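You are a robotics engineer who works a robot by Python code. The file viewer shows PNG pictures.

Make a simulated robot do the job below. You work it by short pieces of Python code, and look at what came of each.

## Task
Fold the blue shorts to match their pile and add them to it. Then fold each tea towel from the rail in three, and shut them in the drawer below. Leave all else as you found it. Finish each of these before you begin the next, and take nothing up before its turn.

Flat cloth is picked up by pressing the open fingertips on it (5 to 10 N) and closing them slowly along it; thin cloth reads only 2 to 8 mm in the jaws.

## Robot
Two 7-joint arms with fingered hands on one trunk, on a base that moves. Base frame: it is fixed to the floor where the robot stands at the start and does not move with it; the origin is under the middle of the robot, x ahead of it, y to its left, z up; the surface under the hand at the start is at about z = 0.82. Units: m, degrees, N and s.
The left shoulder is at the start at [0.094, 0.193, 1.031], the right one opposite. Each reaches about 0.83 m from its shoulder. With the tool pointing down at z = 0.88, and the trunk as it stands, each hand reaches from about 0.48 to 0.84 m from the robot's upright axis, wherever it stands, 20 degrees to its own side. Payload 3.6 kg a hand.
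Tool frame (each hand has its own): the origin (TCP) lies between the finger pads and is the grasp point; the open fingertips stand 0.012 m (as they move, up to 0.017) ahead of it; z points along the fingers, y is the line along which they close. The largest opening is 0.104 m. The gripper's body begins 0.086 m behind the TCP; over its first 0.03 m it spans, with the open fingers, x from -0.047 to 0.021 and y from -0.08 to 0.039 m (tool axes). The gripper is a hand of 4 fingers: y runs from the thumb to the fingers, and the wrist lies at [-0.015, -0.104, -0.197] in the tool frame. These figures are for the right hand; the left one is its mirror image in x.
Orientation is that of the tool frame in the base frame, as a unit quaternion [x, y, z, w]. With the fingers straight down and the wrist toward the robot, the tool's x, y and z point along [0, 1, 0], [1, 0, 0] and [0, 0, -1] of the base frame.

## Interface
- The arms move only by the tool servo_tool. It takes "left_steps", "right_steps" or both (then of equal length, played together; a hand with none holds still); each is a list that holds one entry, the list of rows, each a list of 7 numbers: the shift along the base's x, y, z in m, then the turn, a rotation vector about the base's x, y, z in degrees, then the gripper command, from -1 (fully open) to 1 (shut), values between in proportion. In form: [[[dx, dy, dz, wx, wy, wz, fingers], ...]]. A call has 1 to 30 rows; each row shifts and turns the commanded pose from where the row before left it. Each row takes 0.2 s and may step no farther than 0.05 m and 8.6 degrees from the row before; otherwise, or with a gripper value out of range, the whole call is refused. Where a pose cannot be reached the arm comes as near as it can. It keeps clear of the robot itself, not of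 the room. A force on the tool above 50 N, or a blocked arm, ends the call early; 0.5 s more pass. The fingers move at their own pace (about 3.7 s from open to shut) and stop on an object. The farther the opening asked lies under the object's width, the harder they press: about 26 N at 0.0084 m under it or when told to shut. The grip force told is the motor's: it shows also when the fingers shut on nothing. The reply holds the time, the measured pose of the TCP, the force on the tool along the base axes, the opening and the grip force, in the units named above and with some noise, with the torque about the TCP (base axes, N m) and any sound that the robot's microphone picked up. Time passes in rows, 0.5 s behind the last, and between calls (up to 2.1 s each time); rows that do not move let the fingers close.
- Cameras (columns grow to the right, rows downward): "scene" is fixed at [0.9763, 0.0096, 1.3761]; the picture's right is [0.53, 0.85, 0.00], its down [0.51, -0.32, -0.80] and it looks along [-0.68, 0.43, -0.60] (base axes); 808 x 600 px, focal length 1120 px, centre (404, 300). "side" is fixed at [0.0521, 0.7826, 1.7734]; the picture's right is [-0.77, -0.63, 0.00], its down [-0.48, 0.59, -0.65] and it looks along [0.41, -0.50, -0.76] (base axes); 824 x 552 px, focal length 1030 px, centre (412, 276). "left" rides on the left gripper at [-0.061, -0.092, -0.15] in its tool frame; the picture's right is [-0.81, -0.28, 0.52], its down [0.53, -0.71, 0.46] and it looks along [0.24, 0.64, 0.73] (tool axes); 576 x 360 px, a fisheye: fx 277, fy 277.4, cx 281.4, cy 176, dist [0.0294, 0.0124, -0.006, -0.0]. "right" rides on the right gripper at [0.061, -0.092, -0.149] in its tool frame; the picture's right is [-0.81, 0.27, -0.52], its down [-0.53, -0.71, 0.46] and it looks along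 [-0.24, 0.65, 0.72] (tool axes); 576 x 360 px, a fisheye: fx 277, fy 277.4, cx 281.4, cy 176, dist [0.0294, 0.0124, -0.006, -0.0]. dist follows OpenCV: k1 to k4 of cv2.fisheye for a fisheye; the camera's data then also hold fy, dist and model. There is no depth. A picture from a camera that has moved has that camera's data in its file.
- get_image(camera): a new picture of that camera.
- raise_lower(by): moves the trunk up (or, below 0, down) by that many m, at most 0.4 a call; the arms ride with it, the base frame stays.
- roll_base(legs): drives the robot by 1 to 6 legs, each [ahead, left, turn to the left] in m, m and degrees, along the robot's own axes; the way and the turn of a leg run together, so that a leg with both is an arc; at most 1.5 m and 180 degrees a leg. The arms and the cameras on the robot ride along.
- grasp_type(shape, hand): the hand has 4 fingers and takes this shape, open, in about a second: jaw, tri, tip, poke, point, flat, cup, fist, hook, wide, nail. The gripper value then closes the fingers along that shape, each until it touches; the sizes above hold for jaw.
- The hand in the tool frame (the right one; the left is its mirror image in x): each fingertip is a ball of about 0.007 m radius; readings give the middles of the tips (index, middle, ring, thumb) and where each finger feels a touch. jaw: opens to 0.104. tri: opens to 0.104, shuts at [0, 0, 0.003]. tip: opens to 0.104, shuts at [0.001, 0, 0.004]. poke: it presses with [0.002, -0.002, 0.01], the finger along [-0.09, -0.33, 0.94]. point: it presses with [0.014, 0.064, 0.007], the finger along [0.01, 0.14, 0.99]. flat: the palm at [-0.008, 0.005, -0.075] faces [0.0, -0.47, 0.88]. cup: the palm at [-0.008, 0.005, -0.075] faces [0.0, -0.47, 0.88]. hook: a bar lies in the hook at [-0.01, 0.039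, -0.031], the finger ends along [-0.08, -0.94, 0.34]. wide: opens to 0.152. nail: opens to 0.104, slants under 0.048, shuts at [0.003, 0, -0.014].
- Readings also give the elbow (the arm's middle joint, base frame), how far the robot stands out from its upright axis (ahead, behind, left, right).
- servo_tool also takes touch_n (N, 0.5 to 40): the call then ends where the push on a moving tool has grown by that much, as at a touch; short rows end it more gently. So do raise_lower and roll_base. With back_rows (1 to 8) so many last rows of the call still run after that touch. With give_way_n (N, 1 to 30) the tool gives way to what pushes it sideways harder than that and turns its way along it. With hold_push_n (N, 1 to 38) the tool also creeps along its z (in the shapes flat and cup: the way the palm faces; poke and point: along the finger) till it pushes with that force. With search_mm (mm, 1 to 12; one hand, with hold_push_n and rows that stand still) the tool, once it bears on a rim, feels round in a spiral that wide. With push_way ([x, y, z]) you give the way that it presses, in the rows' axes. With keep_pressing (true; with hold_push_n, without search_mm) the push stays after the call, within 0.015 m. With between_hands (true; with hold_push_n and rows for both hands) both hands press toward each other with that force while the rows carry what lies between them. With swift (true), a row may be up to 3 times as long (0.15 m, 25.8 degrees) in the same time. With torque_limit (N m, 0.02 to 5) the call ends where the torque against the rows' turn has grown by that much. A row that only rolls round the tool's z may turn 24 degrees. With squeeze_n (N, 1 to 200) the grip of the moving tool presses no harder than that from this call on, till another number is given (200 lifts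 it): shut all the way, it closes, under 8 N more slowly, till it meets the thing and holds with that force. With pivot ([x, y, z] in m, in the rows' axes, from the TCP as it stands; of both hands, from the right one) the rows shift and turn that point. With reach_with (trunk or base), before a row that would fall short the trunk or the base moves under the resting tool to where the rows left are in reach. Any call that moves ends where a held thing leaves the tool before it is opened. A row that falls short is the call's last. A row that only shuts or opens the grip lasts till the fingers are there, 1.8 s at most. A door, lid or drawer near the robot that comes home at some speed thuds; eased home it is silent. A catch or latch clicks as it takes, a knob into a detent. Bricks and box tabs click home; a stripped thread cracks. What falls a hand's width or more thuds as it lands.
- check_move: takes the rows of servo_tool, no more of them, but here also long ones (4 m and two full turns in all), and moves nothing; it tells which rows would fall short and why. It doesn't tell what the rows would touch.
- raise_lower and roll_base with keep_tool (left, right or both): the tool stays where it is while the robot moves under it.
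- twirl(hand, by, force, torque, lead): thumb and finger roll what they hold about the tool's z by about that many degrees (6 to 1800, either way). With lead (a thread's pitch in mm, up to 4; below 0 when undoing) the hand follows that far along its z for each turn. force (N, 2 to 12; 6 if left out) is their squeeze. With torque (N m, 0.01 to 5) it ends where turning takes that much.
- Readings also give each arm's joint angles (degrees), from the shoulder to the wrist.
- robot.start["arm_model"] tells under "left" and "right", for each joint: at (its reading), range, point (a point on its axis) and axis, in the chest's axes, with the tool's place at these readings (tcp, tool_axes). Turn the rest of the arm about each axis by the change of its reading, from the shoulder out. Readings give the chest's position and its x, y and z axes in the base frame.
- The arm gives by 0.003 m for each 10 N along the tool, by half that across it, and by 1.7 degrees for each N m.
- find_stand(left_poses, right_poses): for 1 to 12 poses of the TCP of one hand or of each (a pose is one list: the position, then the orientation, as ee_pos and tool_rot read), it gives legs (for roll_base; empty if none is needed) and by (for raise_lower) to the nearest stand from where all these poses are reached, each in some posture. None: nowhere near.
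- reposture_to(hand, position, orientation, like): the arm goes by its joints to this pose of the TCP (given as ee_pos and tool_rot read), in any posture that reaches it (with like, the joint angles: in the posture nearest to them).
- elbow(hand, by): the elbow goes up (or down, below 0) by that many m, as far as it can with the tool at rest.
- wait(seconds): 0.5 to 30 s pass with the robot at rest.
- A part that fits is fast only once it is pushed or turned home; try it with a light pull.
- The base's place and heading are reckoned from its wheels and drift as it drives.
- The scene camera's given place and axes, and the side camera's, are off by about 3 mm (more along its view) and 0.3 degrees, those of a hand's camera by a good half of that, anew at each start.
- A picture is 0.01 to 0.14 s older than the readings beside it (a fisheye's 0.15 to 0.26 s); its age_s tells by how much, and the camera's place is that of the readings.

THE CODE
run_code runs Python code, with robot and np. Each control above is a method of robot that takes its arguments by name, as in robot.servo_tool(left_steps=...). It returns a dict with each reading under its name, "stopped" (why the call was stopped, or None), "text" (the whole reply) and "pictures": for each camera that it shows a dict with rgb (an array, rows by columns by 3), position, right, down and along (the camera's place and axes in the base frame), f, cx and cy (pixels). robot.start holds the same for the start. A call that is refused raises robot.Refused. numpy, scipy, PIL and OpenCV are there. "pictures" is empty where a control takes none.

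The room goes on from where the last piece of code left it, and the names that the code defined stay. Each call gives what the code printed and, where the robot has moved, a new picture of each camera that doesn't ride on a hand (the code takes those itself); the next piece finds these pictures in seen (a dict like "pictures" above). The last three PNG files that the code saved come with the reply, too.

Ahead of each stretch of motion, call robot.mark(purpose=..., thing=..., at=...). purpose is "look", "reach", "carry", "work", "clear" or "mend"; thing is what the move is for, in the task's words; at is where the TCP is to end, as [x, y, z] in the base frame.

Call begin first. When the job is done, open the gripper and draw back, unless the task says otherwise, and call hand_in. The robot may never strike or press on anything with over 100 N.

Request:
begin()

```text
The code runs in /workdir/runs/start0.
t: 0.0
left_ee_pos: [0.3417, 0.4411, 0.9401]
left_tool_rot: [0.708, 0.707, 0.0, 0.0]
left_force: [0.0, 0.0, 0.0]
left_wrist_torque: [0.0, 0.0, 0.0]
left_gripper_width: 0.1037
left_grip_force: 0.0
left_shape: jaw
left_fingertips: [[-0.006, 0.0584, 0.0021], [0.0105, 0.0586, 0.0035], [0.0272, 0.0601, -0.0001], [0.0005, -0.0591, 0.002]]
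left_joint angles: [7.3, 62.7, 74.5, 127.5, 85.2, -101.3, 11.2]
left_elbow: [0.044, 0.483, 0.924]
right_ee_pos: [0.4459, 0.0302, 1.0141]
right_tool_rot: [0.707, 0.707, -0.001, 0.0]
right_force: [0.0, 0.0, 0.0]
right_wrist_torque: [0.0, 0.0, 0.0]
right_gripper_width: 0.1037
right_grip_force: 0.0
right_shape: jaw
right_fingertips: [[0.0051, 0.0576, 0.0027], [-0.011, 0.0592, 0.0039], [-0.0276, 0.0593, 0.0001], [-0.0002, -0.0593, 0.0016]]
right_joint angles: [154.3, 19.9, -81.8, 115.5, 84.6, -98.3, 94.6]
right_elbow: [0.36, -0.271, 1.177]
trunk travel left (down, up): [-0.259, 0.278]
robot x, y, heading: [0.0006, 0.0002, -0.1]
stands out: [0.52, 0.29, 0.55, 0.33]
chest position: [0.0781, -0.0, 1.0428]
chest axes: [[0.8058, 0.0, -0.5923], [0.0, 1.0, 0.0], [0.5923, 0.0, 0.8058]]
at 0 s; pictures: scene, side
```

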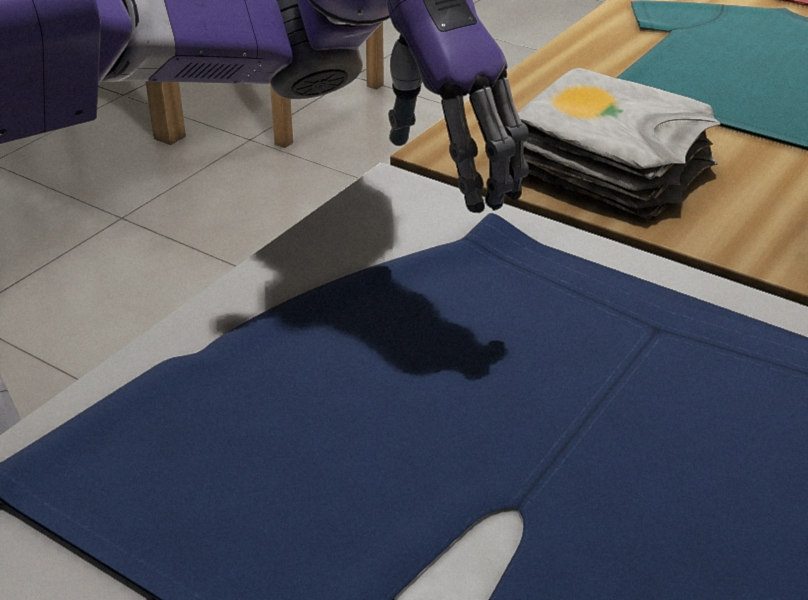

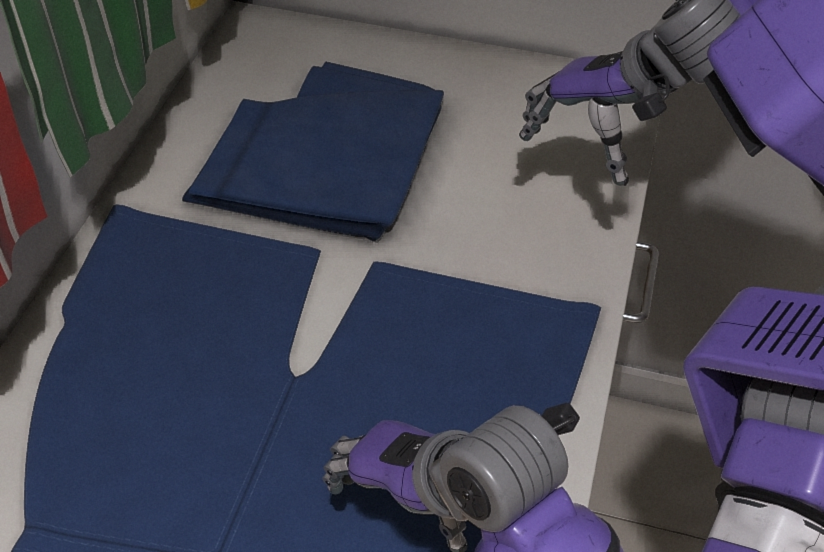

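```python
import numpy as np, cv2
from PIL import Image
print(robot.start.keys())
print(robot.start['arm_model'])
for k,v in robot.start['pictures'].items():
    print(k,{a:b for a,b in v.items() if a!='rgb'})
P={}
for c in ['left','right']:
    r=robot.get_image(c)
    print(r.keys() if isinstance(r,dict) else r)
    p=r['pictures'][c]
    P[c]=p
    print({a:b for a,b in p.items() if a!='rgb'})
    Image.fromarray(p['rgb']).resize((1152,720),Image.LANCZOS).save(f'{c}.png')
```

```text
dict_keys(['stopped', 'text', 't', 'left_ee_pos', 'left_tool_rot', 'left_force', 'left_wrist_torque', 'left_gripper_width', 'left_grip_force', 'left_shape', 'left_fingertips', 'left_joint angles', 'left_elbow', 'right_ee_pos', 'right_tool_rot', 'right_force', 'right_wrist_torque', 'right_gripper_width', 'right_grip_force', 'right_shape', 'right_fingertips', 'right_joint angles', 'right_elbow', 'trunk travel left (down, up)', 'robot x, y, heading', 'stands out', 'chest position', 'chest axes', 'pictures', 'arm_model'])
{'left': {'at': [7.3, 62.7, 74.51, 127.49, 85.15, -101.32, 11.16], 'range': [[-66.0, 170.0], [-23.0, 147.0], [-147.0, 147.0], [2.0, 144.0], [-164.0, 164.0], [-115.0, 115.0], [-172.0, 172.0]], 'point': [[0.02, 0.1246, 0.0], [0.02, 0.1926, 0.0], [0.0255, 0.2758, -0.0426], [0.0427, 0.4827, -0.1162], [0.055, 0.4936, -0.0209], [0.0723, 0.4564, 0.1706], [0.125, 0.4563, 0.1547]], 'axis': [[0.0, -1.0, 0.0], [0.9919, 0.0, 0.127], [-0.0583, -0.8886, 0.4549], [0.986, -0.1225, -0.113], [-0.0884, 0.1902, -0.9778], [-0.0574, -0.9809, -0.1856], [-0.9577, 0.0016, 0.2877]], 'slides': [False, False, False, False, False, False, False], 'tcp': [0.2732, 0.4411, 0.0734], 'tool_axes': [[0.0017, 1.0, 0.0002], [0.8061, -0.0015, 0.5917], [0.5917, -0.0008, -0.8061]]}, 'right': {'at': [154.33, 19.86,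 -81.77, 115.47, 84.58, -98.27, 94.57], 'range': [[-66.0, 170.0], [-23.0, 147.0], [-147.0, 147.0], [2.0, 144.0], [-164.0, 164.0], [-115.0, 115.0], [-172.0, 172.0]], 'point': [[0.02, -0.1246, 0.0], [0.02, -0.1926, 0.0], [0.0581, -0.2244, 0.0793], [0.1476, -0.2715, 0.2751], [0.1438, -0.1778, 0.2988], [0.1124, 0.0154, 0.2919], [0.1651, 0.0153, 0.2761]], 'axis': [[0.0, -1.0, 0.0], [0.9013, 0.0, -0.4331], [0.4074, -0.3398, 0.8477], [-0.9131, -0.1346, 0.3849], [-0.1601, 0.9865, -0.035], [0.2871, 0.0805, 0.9545], [0.9576, -0.0007, -0.288]], 'slides': [False, False, False, False, False, False, False], 'tcp': [0.3133, 0.0302, 0.1947], 'tool_axes': [[0.0004, 1.0, -0.0009], [0.8063, 0.0002, 0.5915], [0.5915, -0.001, -0.8063]]}}
scene {'position': array([0.9763, 0.0096, 1.3761]), 'right': array([0.5304, 0.8477, 0.    ]), 'down': array([ 0.5054, -0.3162, -0.8029]), 'along': array([-0.6806,  0.4258, -0.5962]), 'f': 1119.6, 'cx': 404.0, 'cy': 300.0, 'age_s': 0.079}
right {'position': array([0.3525, 0.0915, 1.1633]), 'right': array([ 0.2764, -0.8096,  0.5179]), 'down': array([-0.7142, -0.5336, -0.4531]), 'along': array([ 0.6431, -0.2446, -0.7256]), 'f': 277.0, 'cx': 281.4, 'cy': 176.0, 'fy': 277.4, 'dist': array([ 0.0294,  0.0124, -0.006 , -0.    ]), 'model': 'fisheye', 'age_s': 0.214}
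left {'position': array([0.2489, 0.3804, 1.0897]), 'right': array([-0.2774, -0.8105, -0.5159]), 'down': array([-0.7132,  0.5335, -0.4547]), 'along': array([ 0.6437,  0.2417, -0.7261]), 'f': 277.0, 'cx': 281.4, 'cy': 176.0, 'fy': 277.4, 'dist': array([ 0.0294,  0.0124, -0.006 , -0.    ]), 'model': 'fisheye', 'age_s': 0.214}
side {'position': array([0.0521, 0.7826, 1.7734]), 'right': array([-0.7729, -0.6345,  0.    ]), 'down': array([-0.4807,  0.5855, -0.6528]), 'along': array([ 0.4142, -0.5046, -0.7575]), 'f': 1030.0, 'cx': 412.0, 'cy': 276.0, 'age_s': 0.077}
Traceback (most recent call last):
  File "code1", line 10, in <module>
    r=robot.get_image(c)
TypeError: Robot.__getattr__.<locals>.call() takes 0 positional arguments but 1 was given
at 0 s; pictures: none, as the robot has not moved
```

```python
P={}
for c in ['left','right']:
    r=robot.get_image(camera=c)
    p=r['pictures'][c]
    P[c]=p
    Image.fromarray(p['rgb']).resize((1152,720),Image.LANCZOS).save(f'{c}.png')
print(r['text'])
```

```text
taken
at 0 s; pictures: left.png, right.png
```

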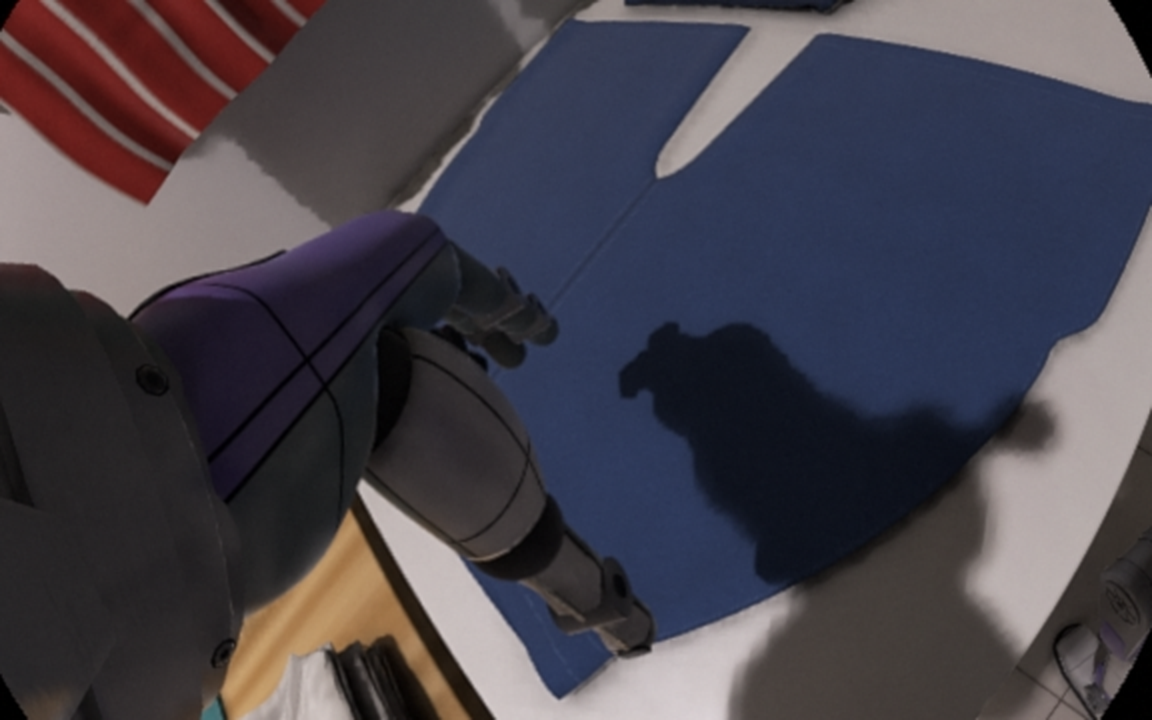

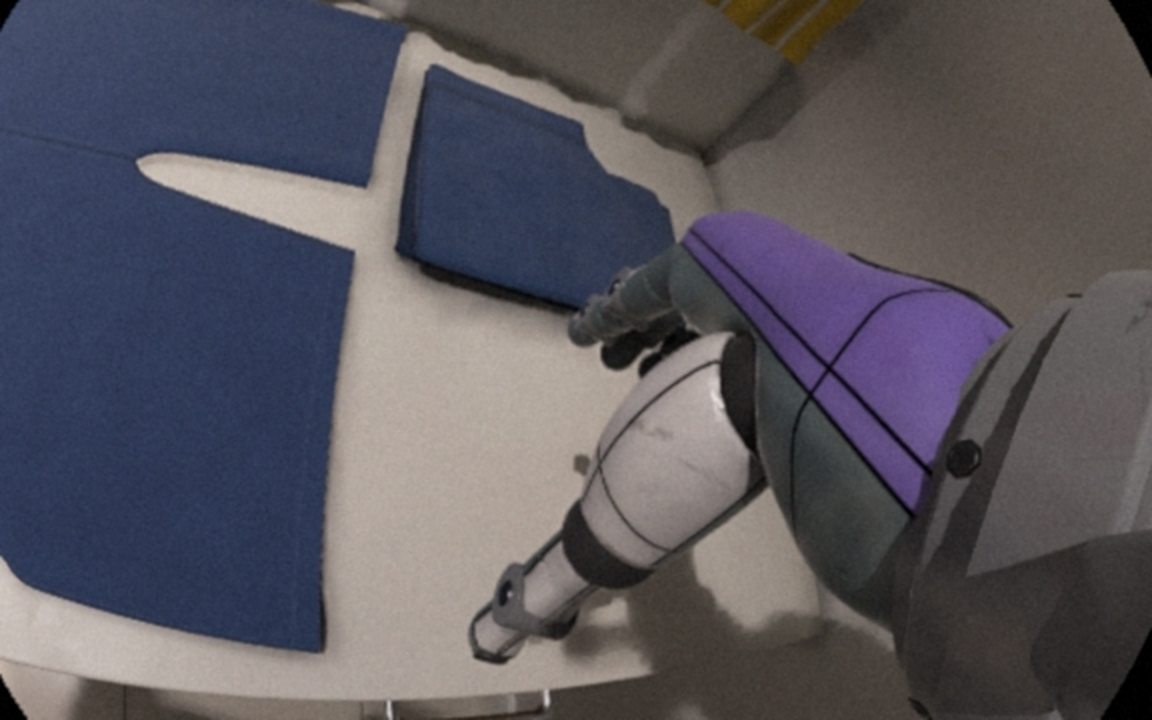

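```python
from scipy.spatial.transform import Rotation as R
def proj(p,X):
    X=np.asarray(X,float); d=X-p['position']
    x=d@p['right']; y=d@p['down']; z=d@p['along']
    if p.get('model')=='fisheye':
        r=np.hypot(x,y); th=np.arctan2(r,z); k=p['dist']
        td=th*(1+k[0]*th**2+k[1]*th**4+k[2]*th**6+k[3]*th**8)
        s=td/np.maximum(r,1e-9)
        u=p['cx']+p['f']*x*s; v=p['cy']+p['fy']*y*s
        bad=th>1.35
    else:
        u=p['cx']+p['f']*x/z; v=p['cy']+p['f']*y/z; bad=z<=0
    u=np.where(bad,-1e4,u); v=np.where(bad,-1e4,v)
    return np.stack([u,v],-1)
def ray(p,u,v):
    if p.get('model')=='fisheye':
        a=(u-p['cx'])/p['f']; b=(v-p['cy'])/p['fy']; td=np.hypot(a,b); k=p['dist']; th=td
        for _ in range(20):
            th=td/(1+k[0]*th**2+k[1]*th**4+k[2]*th**6+k[3]*th**8)
        s=np.sin(th)/max(td,1e-9)
        d=a*s*p['right']+b*s*p['down']+np.cos(th)*p['along']
    else:
        d=(u-p['cx'])/p['f']*p['right']+(v-p['cy'])/p['f']*p['down']+p['along']
    return d/np.linalg.norm(d)
def onz(p,u,v,z=0.82):
    d=ray(p,u,v); t=(z-p['position'][2])/d[2]; return p['position']+t*d
def onax(p,u,v,ax,val):
    d=ray(p,u,v); t=(val-p['position'][ax])/d[ax]; return p['position']+t*d
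def tri(*obs):
    A=np.zeros((3,3)); b=np.zeros(3)
    for p,u,v in obs:
        d=ray(p,u,v); M=np.eye(3)-np.outer(d,d); A+=M; b+=M@p['position']
    X=np.linalg.solve(A,b)
    return X.round(4),[np.round(proj(p,X)-[u,v],1).tolist() for p,u,v in obs]
def ortho(p,z=0.82,xr=(0.1,1.0),yr=(-0.6,0.8),s=800,gain=1.0,grid=True):
    # picture: up = +x, left = +y
    H=int((xr[1]-xr[0])*s); W=int((yr[1]-yr[0])*s)
    xs=xr[1]-(np.arange(H)+.5)/s; ys=yr[1]-(np.arange(W)+.5)/s
    X=np.stack(np.broadcast_arrays(xs[:,None],ys[None,:],z),-1)
    uv=proj(p,X).astype(np.float32)
    im=cv2.remap(p['rgb'],uv[...,0],uv[...,1],cv2.INTER_CUBIC)
    im=np.clip(im.astype(float)*gain,0,255).astype(np.uint8)
    if grid:
        ov=im.copy()
        for x in np.arange(np.ceil(xr[0]*10-1e-6)/10,xr[1],0.1):
            r=int((xr[1]-x)*s); cv2.line(ov,(0,r),(W,r),(255,255,0),1); cv2.putText(im,f'{x:.1f}',(2,r-2),0,0.45,(255,255,0),1);cv2.putText(ov,f'{x:.1f}',(2,r-2),0,0.45,(255,255,0),1)
        for y in np.arange(np.ceil(yr[0]*10-1e-6)/10,yr[1],0.1):
            c=int((yr[1]-y)*s); cv2.line(ov,(c,0),(c,H),(255,255,0),1); cv2.putText(im,f'{y:.1f}',(c+2,12),0,0.45,(255,255,0),1);cv2.putText(ov,f'{y:.1f}',(c+2,12),0,0.45,(255,255,0),1)
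        im=cv2.addWeighted(im,0.7,ov,0.3,0)
    return im
def save(im,n): Image.fromarray(im).save(n)
def crop(p,x0,y0,x1,y1,k=3,gain=1.0,gam=1.0):
    im=p['rgb'][y0:y1,x0:x1].astype(float)/255
    im=(np.clip(im*gain,0,1)**gam*255).astype(np.uint8)
    return cv2.resize(im,None,fx=k,fy=k,interpolation=cv2.INTER_CUBIC)
S0=robot.start['pictures']
save(ortho(S0['side'],gain=1.5),'a.png')
save(ortho(S0['right'],gain=1.3),'b.png')
save(crop(S0['side'],160,40,470,260,4,2.2),'c.png')
```

```text
at 0 s; pictures: a.png, b.png, c.png
```

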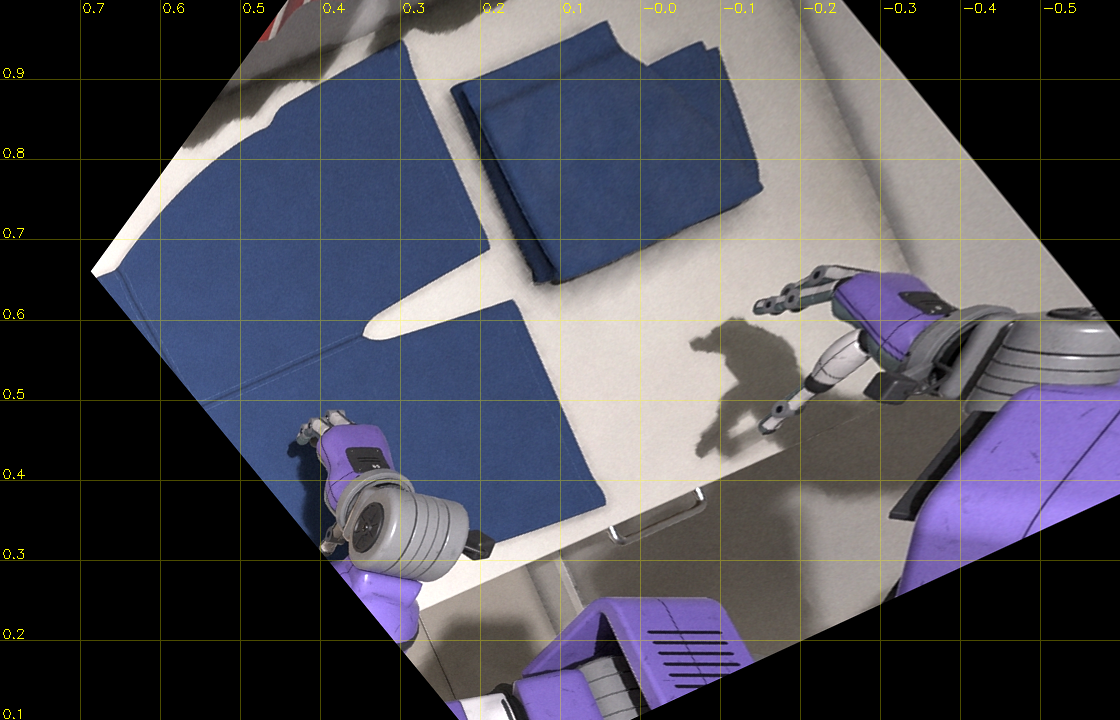

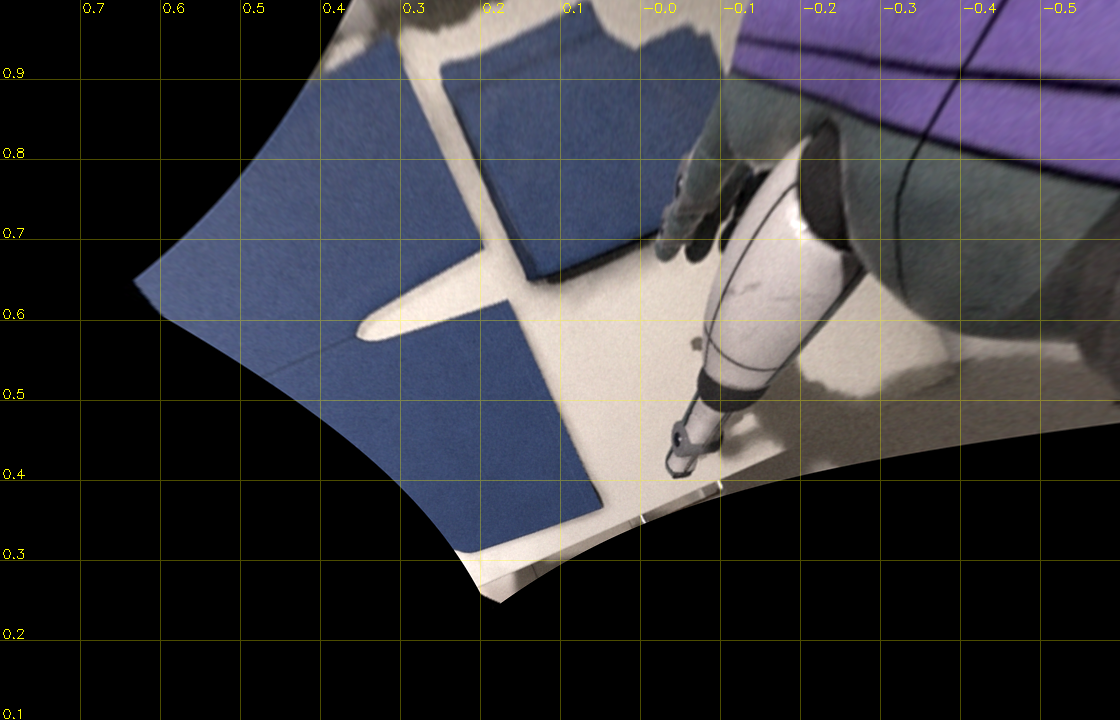

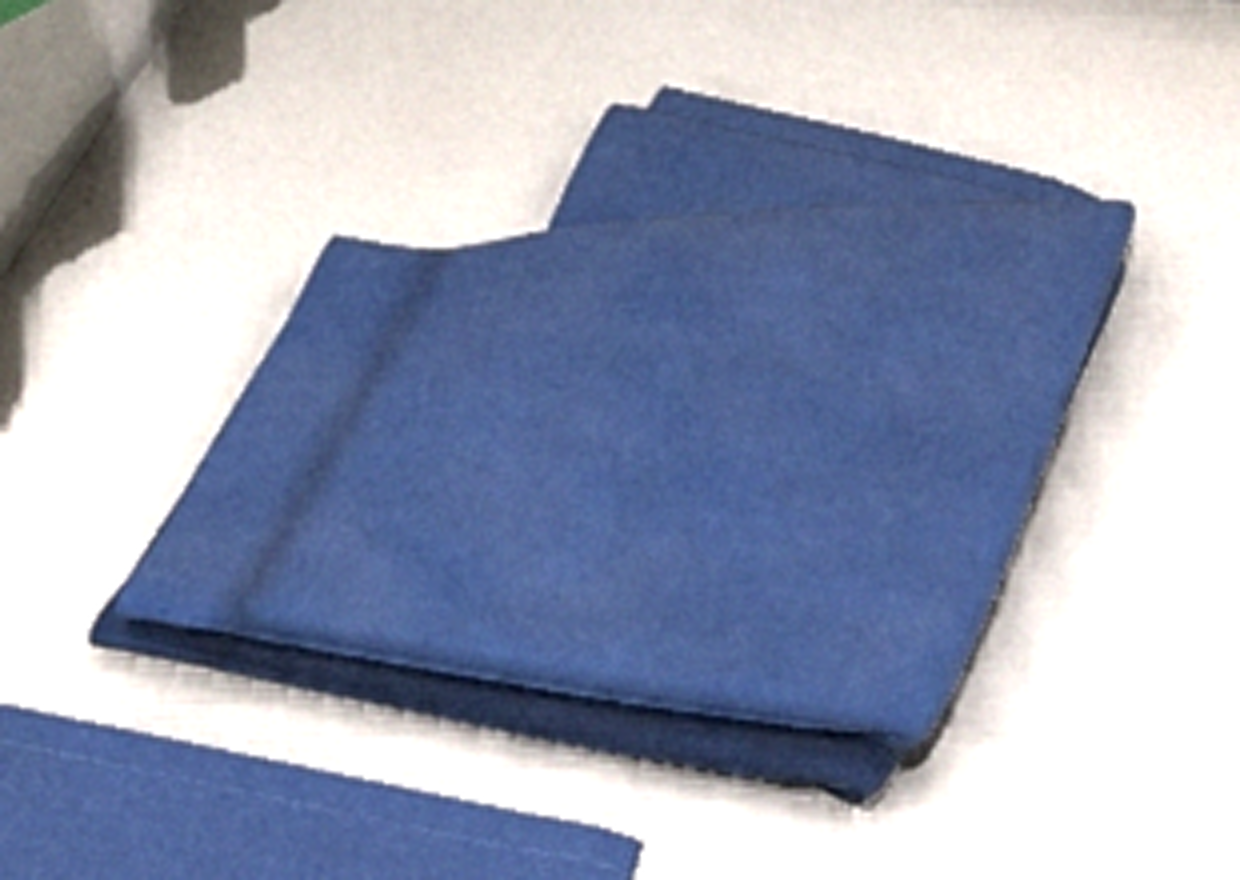

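```python
sd=S0['side']; sc=S0['scene']
for uv in [(655,130),(640,230),(620,350),(590,508)]:
    print(uv,onz(sd,*uv).round(3))
for uv in [(0,435),(380,163),(600,229),(808,306)]:
    print('scene',uv,onz(sc,*uv).round(3))
a=onz(sd,655,130); b=onz(sc,380,163)
print(np.degrees(np.arctan2((b-a)[1],(b-a)[0]))-90)
a=onz(sd,640,230); b=onz(sd,590,508)
print(np.degrees(np.arctan2((b-a)[1],(b-a)[0]))-90)
save(crop(sd,0,0,824,552,2,1.5),'a.png')
save(crop(sc,0,0,808,600,2,1.5),'b.png')
save(crop(S0['right'],180,10,380,180,6,2.0),'c.png')
```

```text
(655, 130) [ 0.482 -0.274  0.82 ]
(640, 230) [ 0.398 -0.096  0.82 ]
(620, 350) [0.317 0.083 0.82 ]
(590, 508) [0.234 0.274 0.82 ]
scene (0, 435) [0.325 0.075 0.82 ]
scene (380, 163) [0.134 0.508 0.82 ]
scene (600, 229) [0.344 0.616 0.82 ]
scene (808, 306) [0.526 0.686 0.82 ]
23.960393300555822
23.9814002294562
at 0 s; pictures: a.png, b.png, c.png
```

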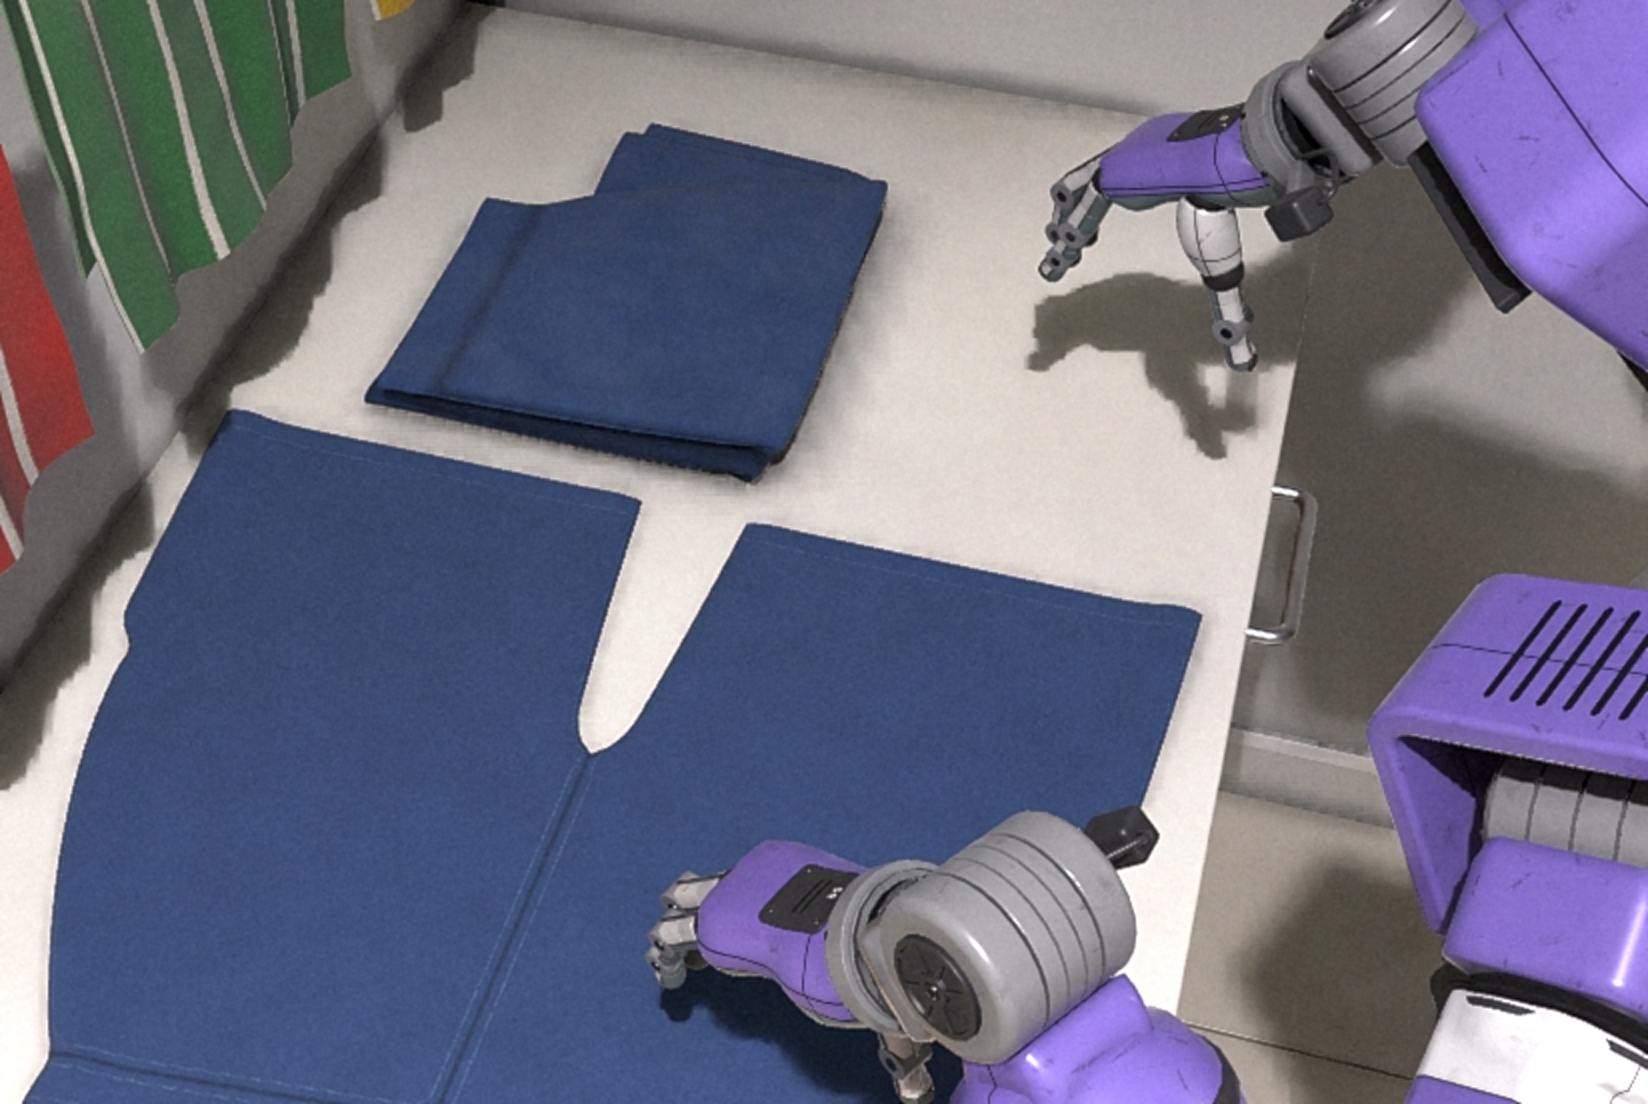

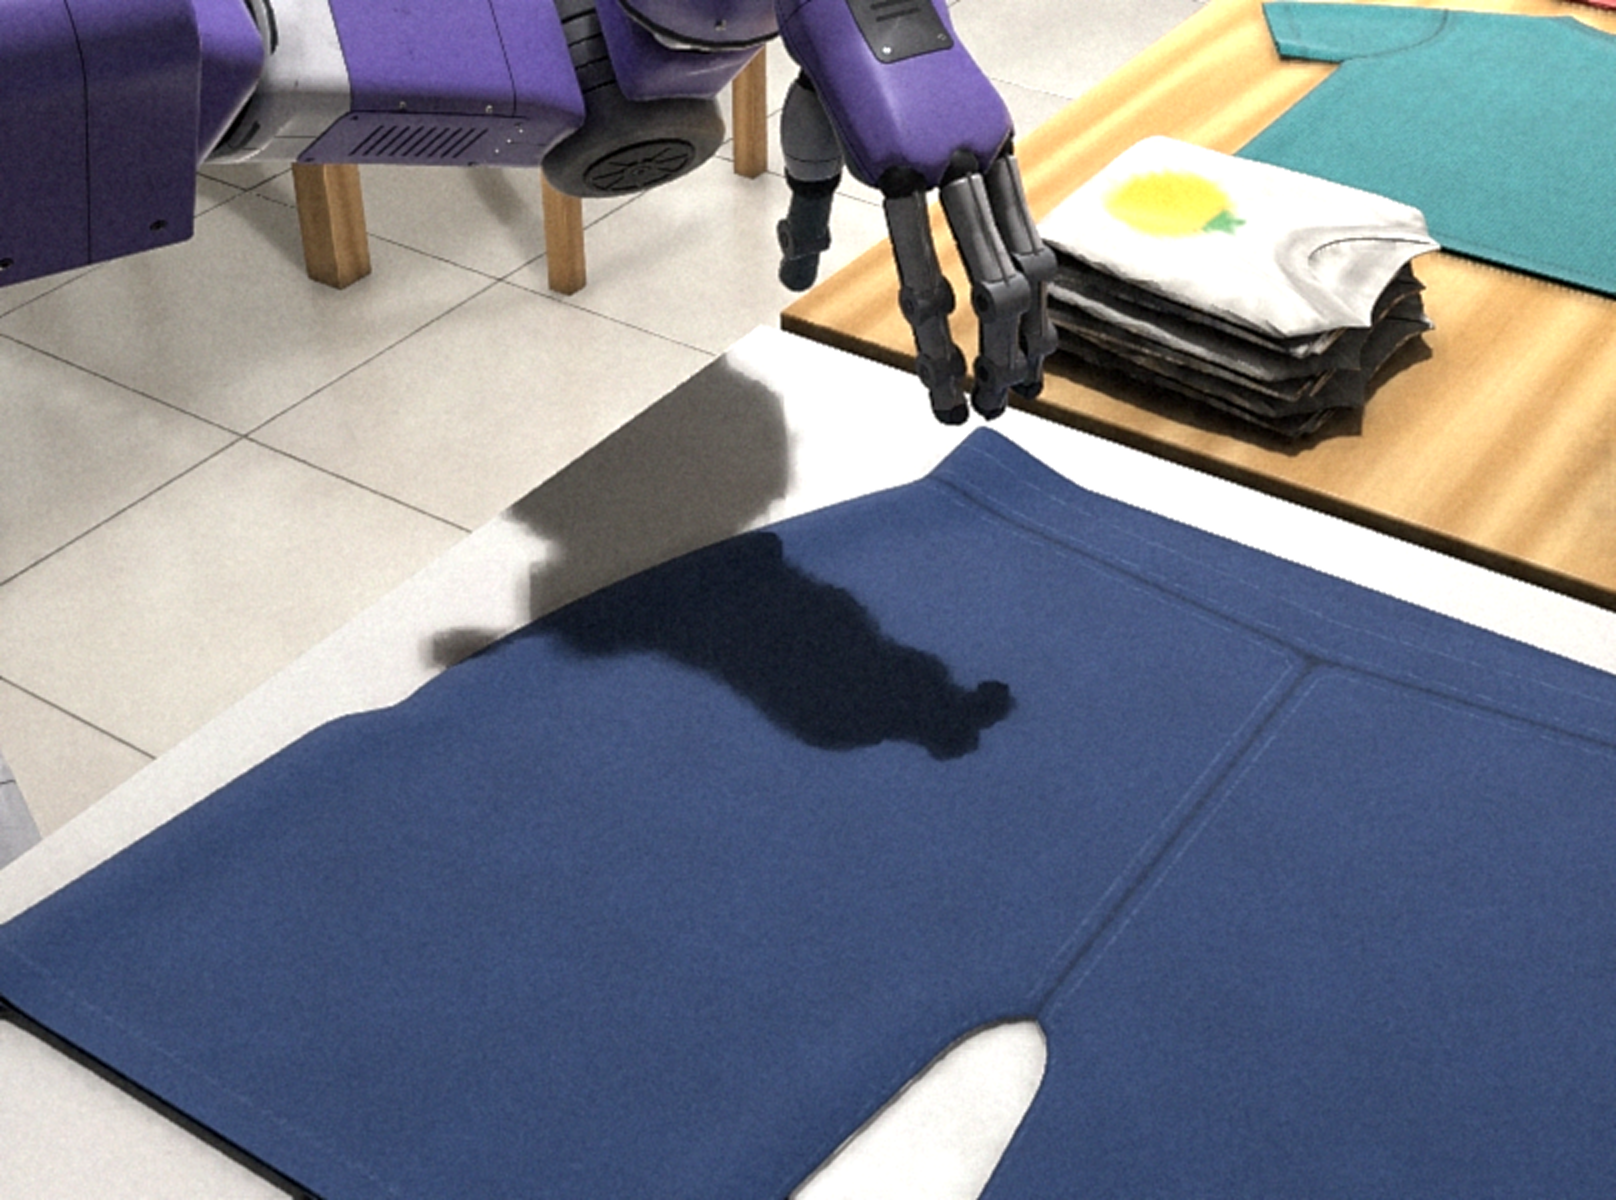

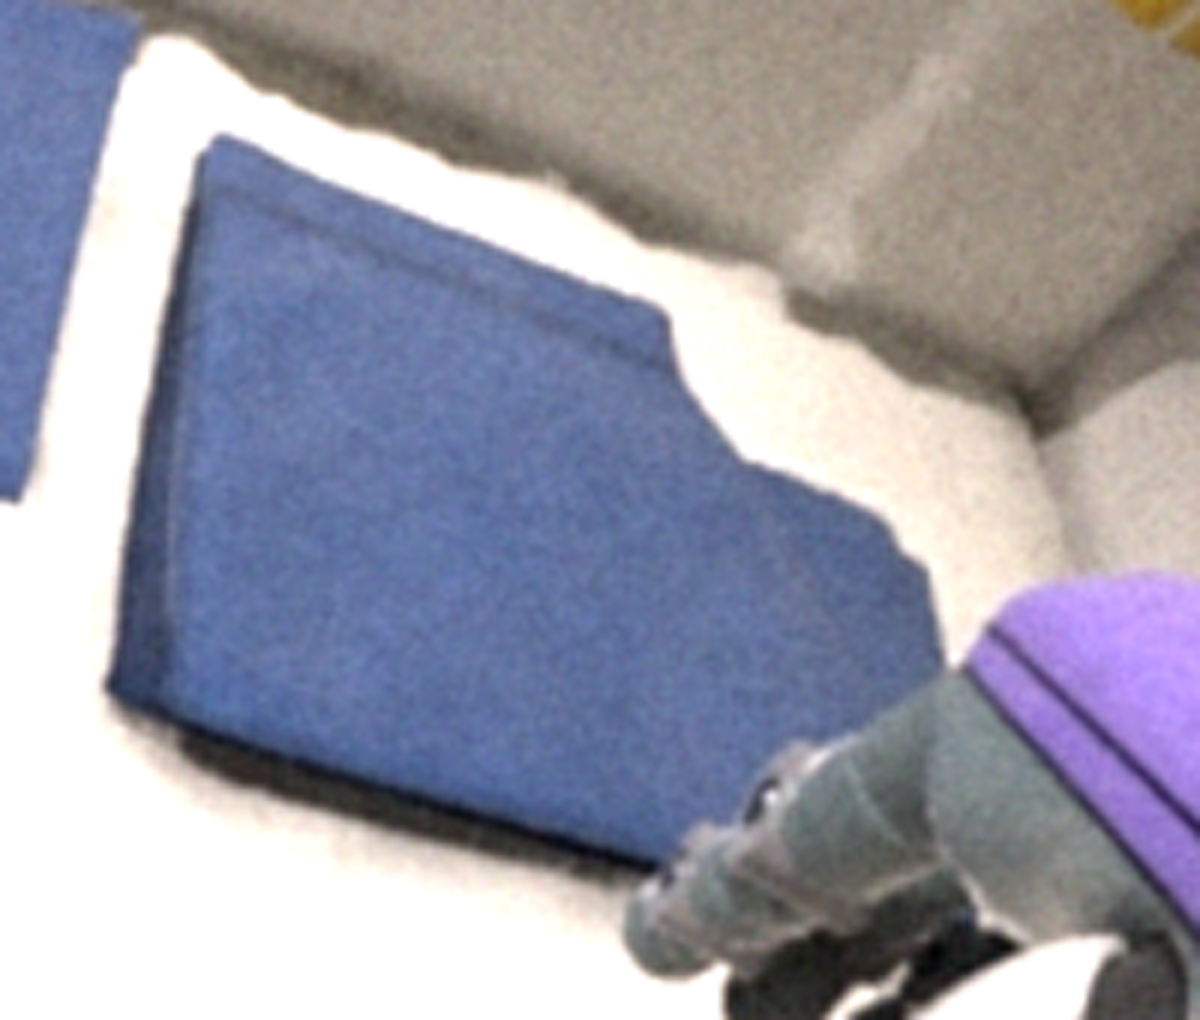

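```python
A=np.radians(24.0)
RC=R.from_euler('z',A).as_matrix()
def B(c): return np.asarray(c,float)@RC.T   # counter -> base
def C(b): return np.asarray(b,float)@RC     # base -> counter
def cam(p):
    q=dict(p)
    for k in ['position','right','down','along']: q[k]=C(p[k])
    return q
cs={k:cam(v) for k,v in S0.items()}
xr=(0.2,1.15); yr=(-0.65,0.65)
a=ortho(cs['side'],xr=xr,yr=yr,s=1000,gain=1.5); b=ortho(cs['scene'],xr=xr,yr=yr,s=1000,gain=1.5)
save(a,'a.png'); save(b,'b.png'); save(ortho(cs['left'],xr=xr,yr=yr,s=1000,gain=1.5),'c.png')
print('pile waist corner',tri((cs['side'],243.5,99.5),(cs['right'],180+660/6,10+310/6)))
print('pile waist corner2',tri((cs['side'],160+118/4,40+600/4),(cs['right'],180+215/6,10+135/6)))
print('pile hem corner',tri((cs['side'],160+663/4,40+88/4),(cs['right'],180+925/6,10+570/6)))
print('pile near corner',tri((cs['side'],160+865/4,40+803/4),(cs['right'],180+108/6,10+690/6)))
print('crotch',tri((cs['side'],295.5,376.5),(cs['scene'],519,510),(cs['right'],68,80),(cs['left'],328.5,89)))
print('near hem in',tri((cs['side'],374,262),(cs['right'],177,126),(cs['left'],410,17)))
print('far hem in',tri((cs['side'],320.5,249.5),(cs['right'],184,94),(cs['left'],375,14)))
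print('near hem out',tri((cs['side'],600.5,307),(cs['right'],162,326)))
print('handle',tri((cs['side'],623,317),(cs['right'],195,351)),tri((cs['side'],637,245),(cs['right'],273,346)))
```

```text
pile waist corner (array([ 0.8875, -0.3216,  0.8508]), [[0.0, 0.4], [0.3, -0.1]])
pile waist corner2 (array([ 0.8893, -0.1384,  0.8478]), [[0.2, 0.8], [0.5, -0.3]])
pile hem corner (array([ 0.8094, -0.4446,  0.8405]), [[0.0, 0.1], [0.1, -0.0]])
pile near corner (array([ 0.6402, -0.1344,  0.8306]), [[-0.2, -0.5], [-0.3, 0.3]])
crotch (array([0.6712, 0.0833, 0.8218]), [[-1.3, 0.9], [1.1, -4.1], [1.5, 0.8], [0.8, -0.1]])
near hem in (array([ 0.633 , -0.1037,  0.8248]), [[0.6, 0.3], [0.3, 0.1], [-0.6, -0.1]])
far hem in (array([ 0.7044, -0.1046,  0.8244]), [[-0.7, 1.0], [0.0, 0.0], [0.4, -0.7]])
near hem out (array([ 0.3537, -0.1076,  0.8241]), [[0.7, 0.1], [-0.0, -0.7]])
handle (array([ 0.3197, -0.1651,  0.7466]), [[3.1, 0.1], [-0.5, -2.6]]) (array([ 0.3192, -0.2894,  0.7519]), [[2.6, -0.2], [-0.6, -1.9]])
at 0 s; pictures: a.png, b.png, c.png
```

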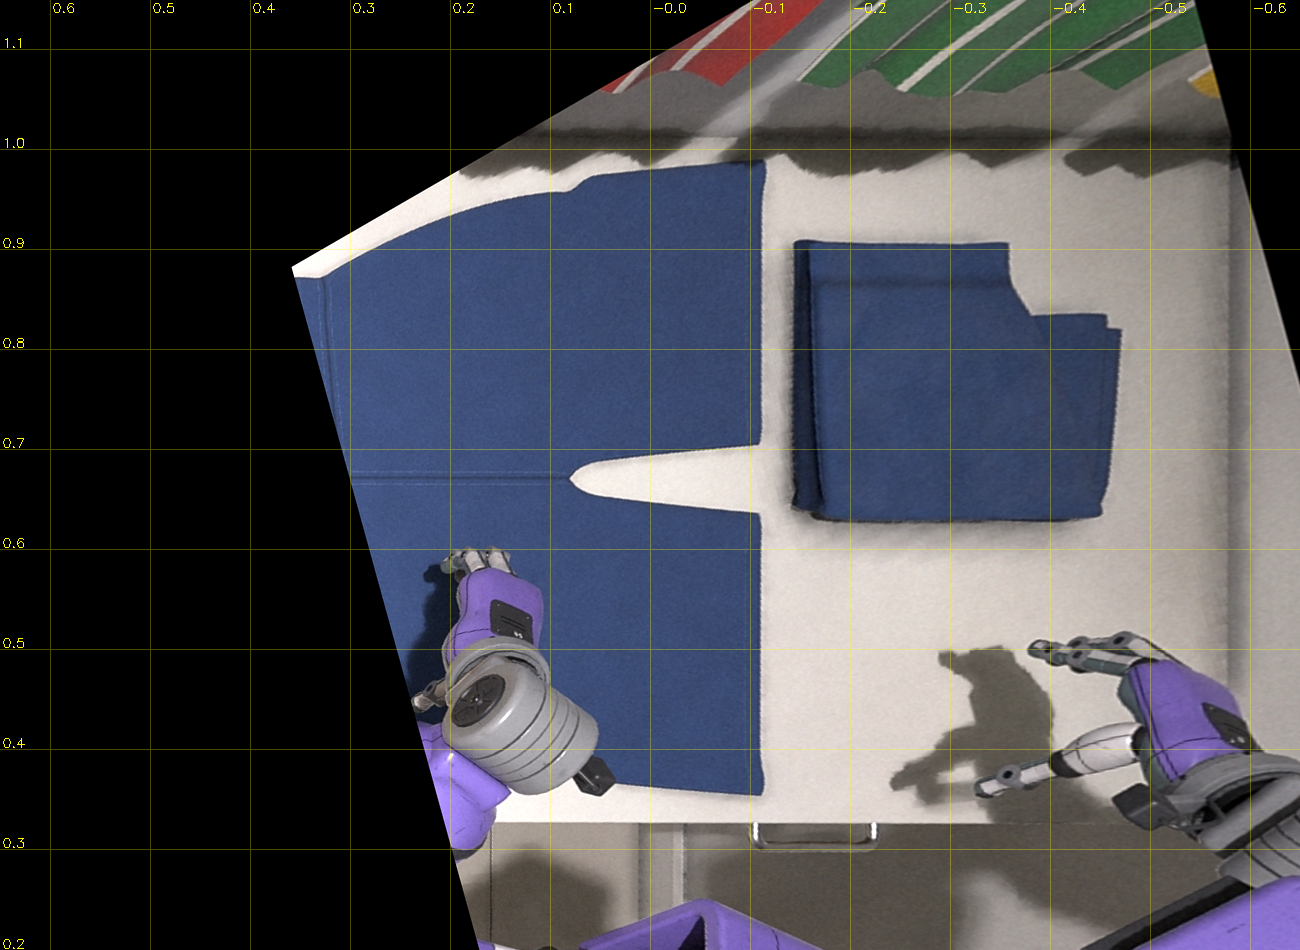

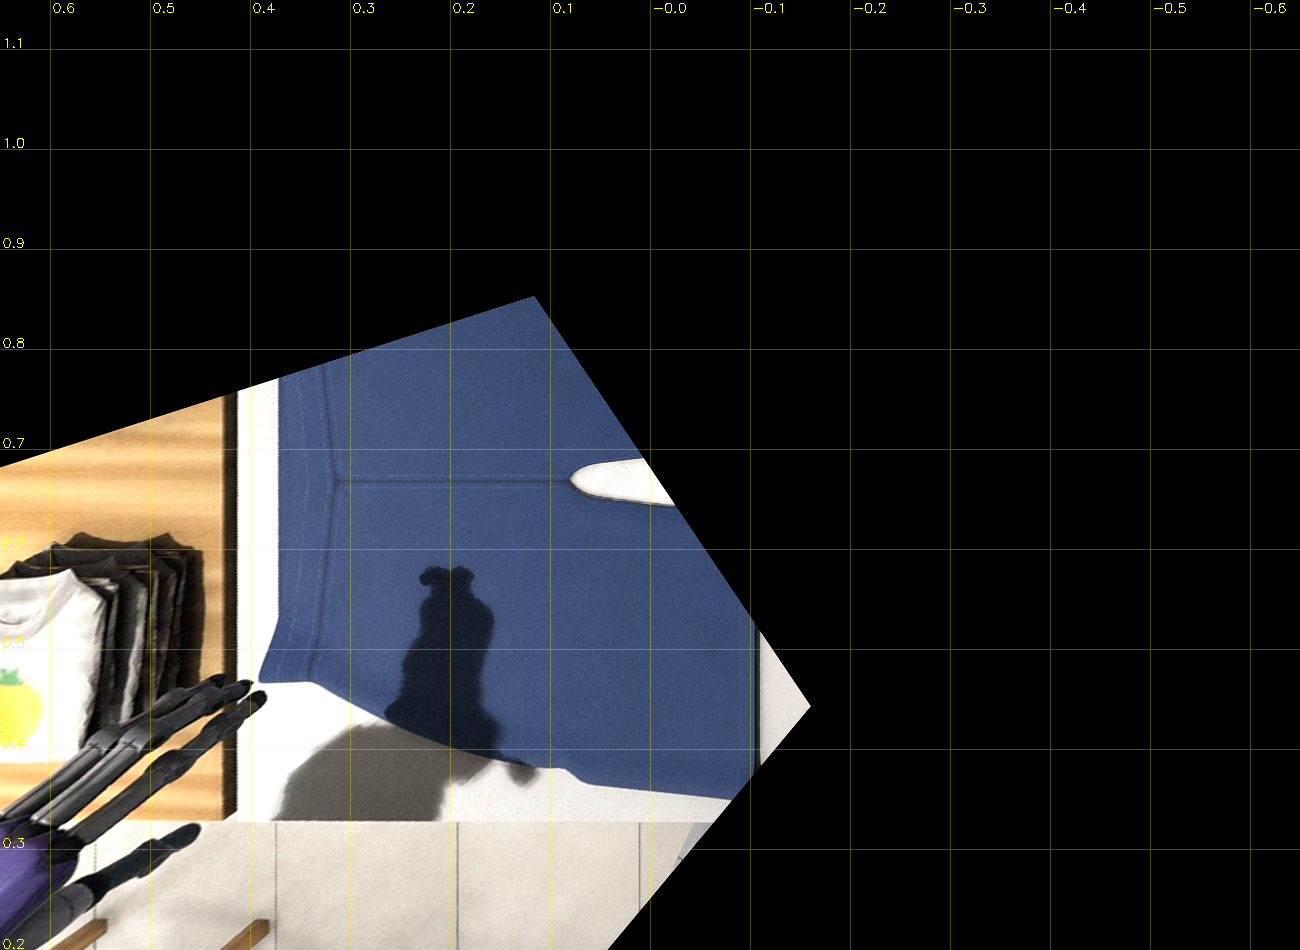

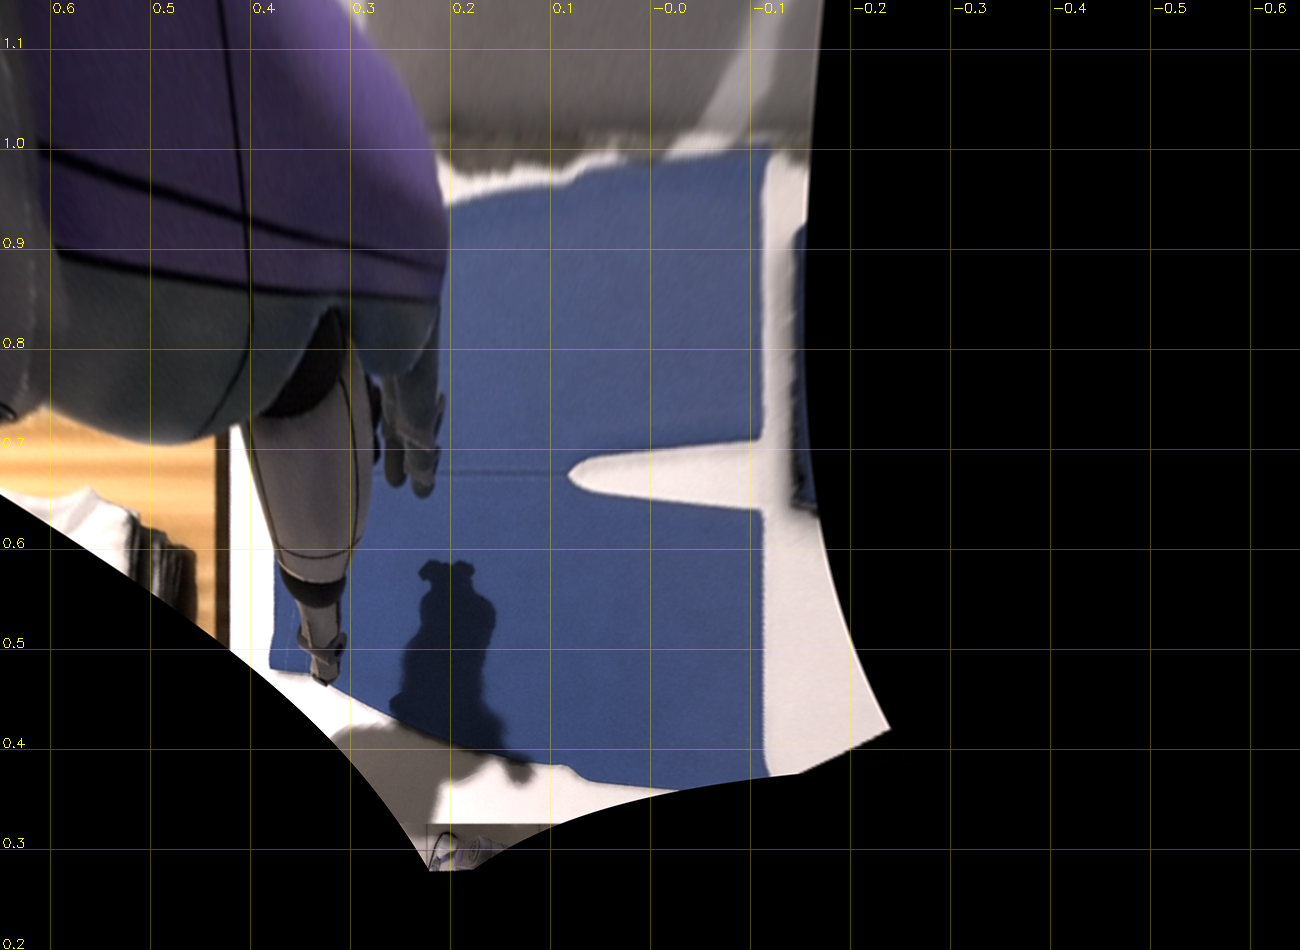

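```python
def Rdown(yaw=0,tilt=0,roll=0):
    # counter-frame orientation: fingers down, tool y along +u turned by yaw; tilt>0 points the fingers along +tool y
    M=np.array([[0,1,0],[1,0,0],[0,0,-1]],float).T
    return R.from_euler('z',yaw,degrees=True)*R.from_matrix(M)*R.from_euler('x',-tilt,degrees=True)*R.from_euler('y',roll,degrees=True)
RCr=R.from_matrix(RC)
def pose(c,rot): return B(c).round(4).tolist()+(RCr*rot).as_quat().round(4).tolist()
print(Rdown(0,20).as_matrix().round(2))
for nm,l,r in [('far',[pose([0.85,0.34,0.83],Rdown())],[pose([0.95,-0.08,0.83],Rdown())]),
               ('near',[pose([0.49,0.34,0.84],Rdown())],[pose([0.39,-0.08,0.84],Rdown())]),
               ('both',[pose([0.85,0.34,0.83],Rdown()),pose([0.49,0.34,0.84],Rdown())],[pose([0.95,-0.08,0.83],Rdown()),pose([0.39,-0.08,0.84],Rdown())]),
               ('vfar',[pose([1.2,0.34,0.83],Rdown())],[pose([1.2,-0.08,0.83],Rdown())])]:
    print(nm,robot.find_stand(left_poses=l,right_poses=r))
print('red corner', tri((cs['side'],46,217),(cs['left'],74,102)))
print('yellow corner', tri((cs['side'],190,9),(cs['right'],397,32)))
for nm,uv in [('green',(70,174)),('green2',(175,37)),('red',(46,217)),('yel',(190,9))]:
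    print(nm,[onax(cs['side'],*uv,0,u).round(3) for u in (0.94,0.97,1.0)])
print('wall corner',onz(cs['right'],353,80),onz(cs['side'],238,3))
```

```text
[[ 0.    0.94  0.34]
 [ 1.    0.    0.  ]
 [ 0.    0.34 -0.94]]
far {'stopped': None, 'text': 'legs: [[0.225, 0.15, 0.0], [0.0, 0.0, 30.0]]\nby: 0.0', 'legs': [[0.225, 0.15, 0.0], [0.0, 0.0, 30.0]], 'by': 0.0, 'pictures': {}}
near {'stopped': None, 'text': 'legs: []\nby: 0.0', 'legs': [], 'by': 0.0, 'pictures': {}}
both {'stopped': None, 'text': 'legs: None\nby: None', 'legs': None, 'by': None, 'pictures': {}}
vfar {'stopped': None, 'text': 'legs: None\nby: None', 'legs': None, 'by': None, 'pictures': {}}
red corner (array([0.788 , 0.271 , 1.1189]), [[2.3, 100.5], [-6.4, -62.6]])
yellow corner (array([ 0.9336, -0.4297,  1.0013]), [[37.3, -52.1], [-36.1, -6.2]])
green [array([0.94 , 0.007, 0.998]), array([ 0.97 , -0.029,  0.958]), array([ 1.   , -0.065,  0.917])]
green2 [array([ 0.94 , -0.265,  0.986]), array([ 0.97 , -0.316,  0.944]), array([ 1.   , -0.366,  0.903])]
red [array([0.94 , 0.065, 0.989]), array([0.97 , 0.033, 0.948]), array([ 1.   , -0.   ,  0.907])]
yel [array([ 0.94 , -0.316,  0.994]), array([ 0.97 , -0.369,  0.953]), array([ 1.   , -0.421,  0.912])]
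wall corner [ 1.0056665  -0.59128133  0.82      ] [ 1.00093812 -0.5756901   0.82      ]
at 0 s; pictures: scene, side
```

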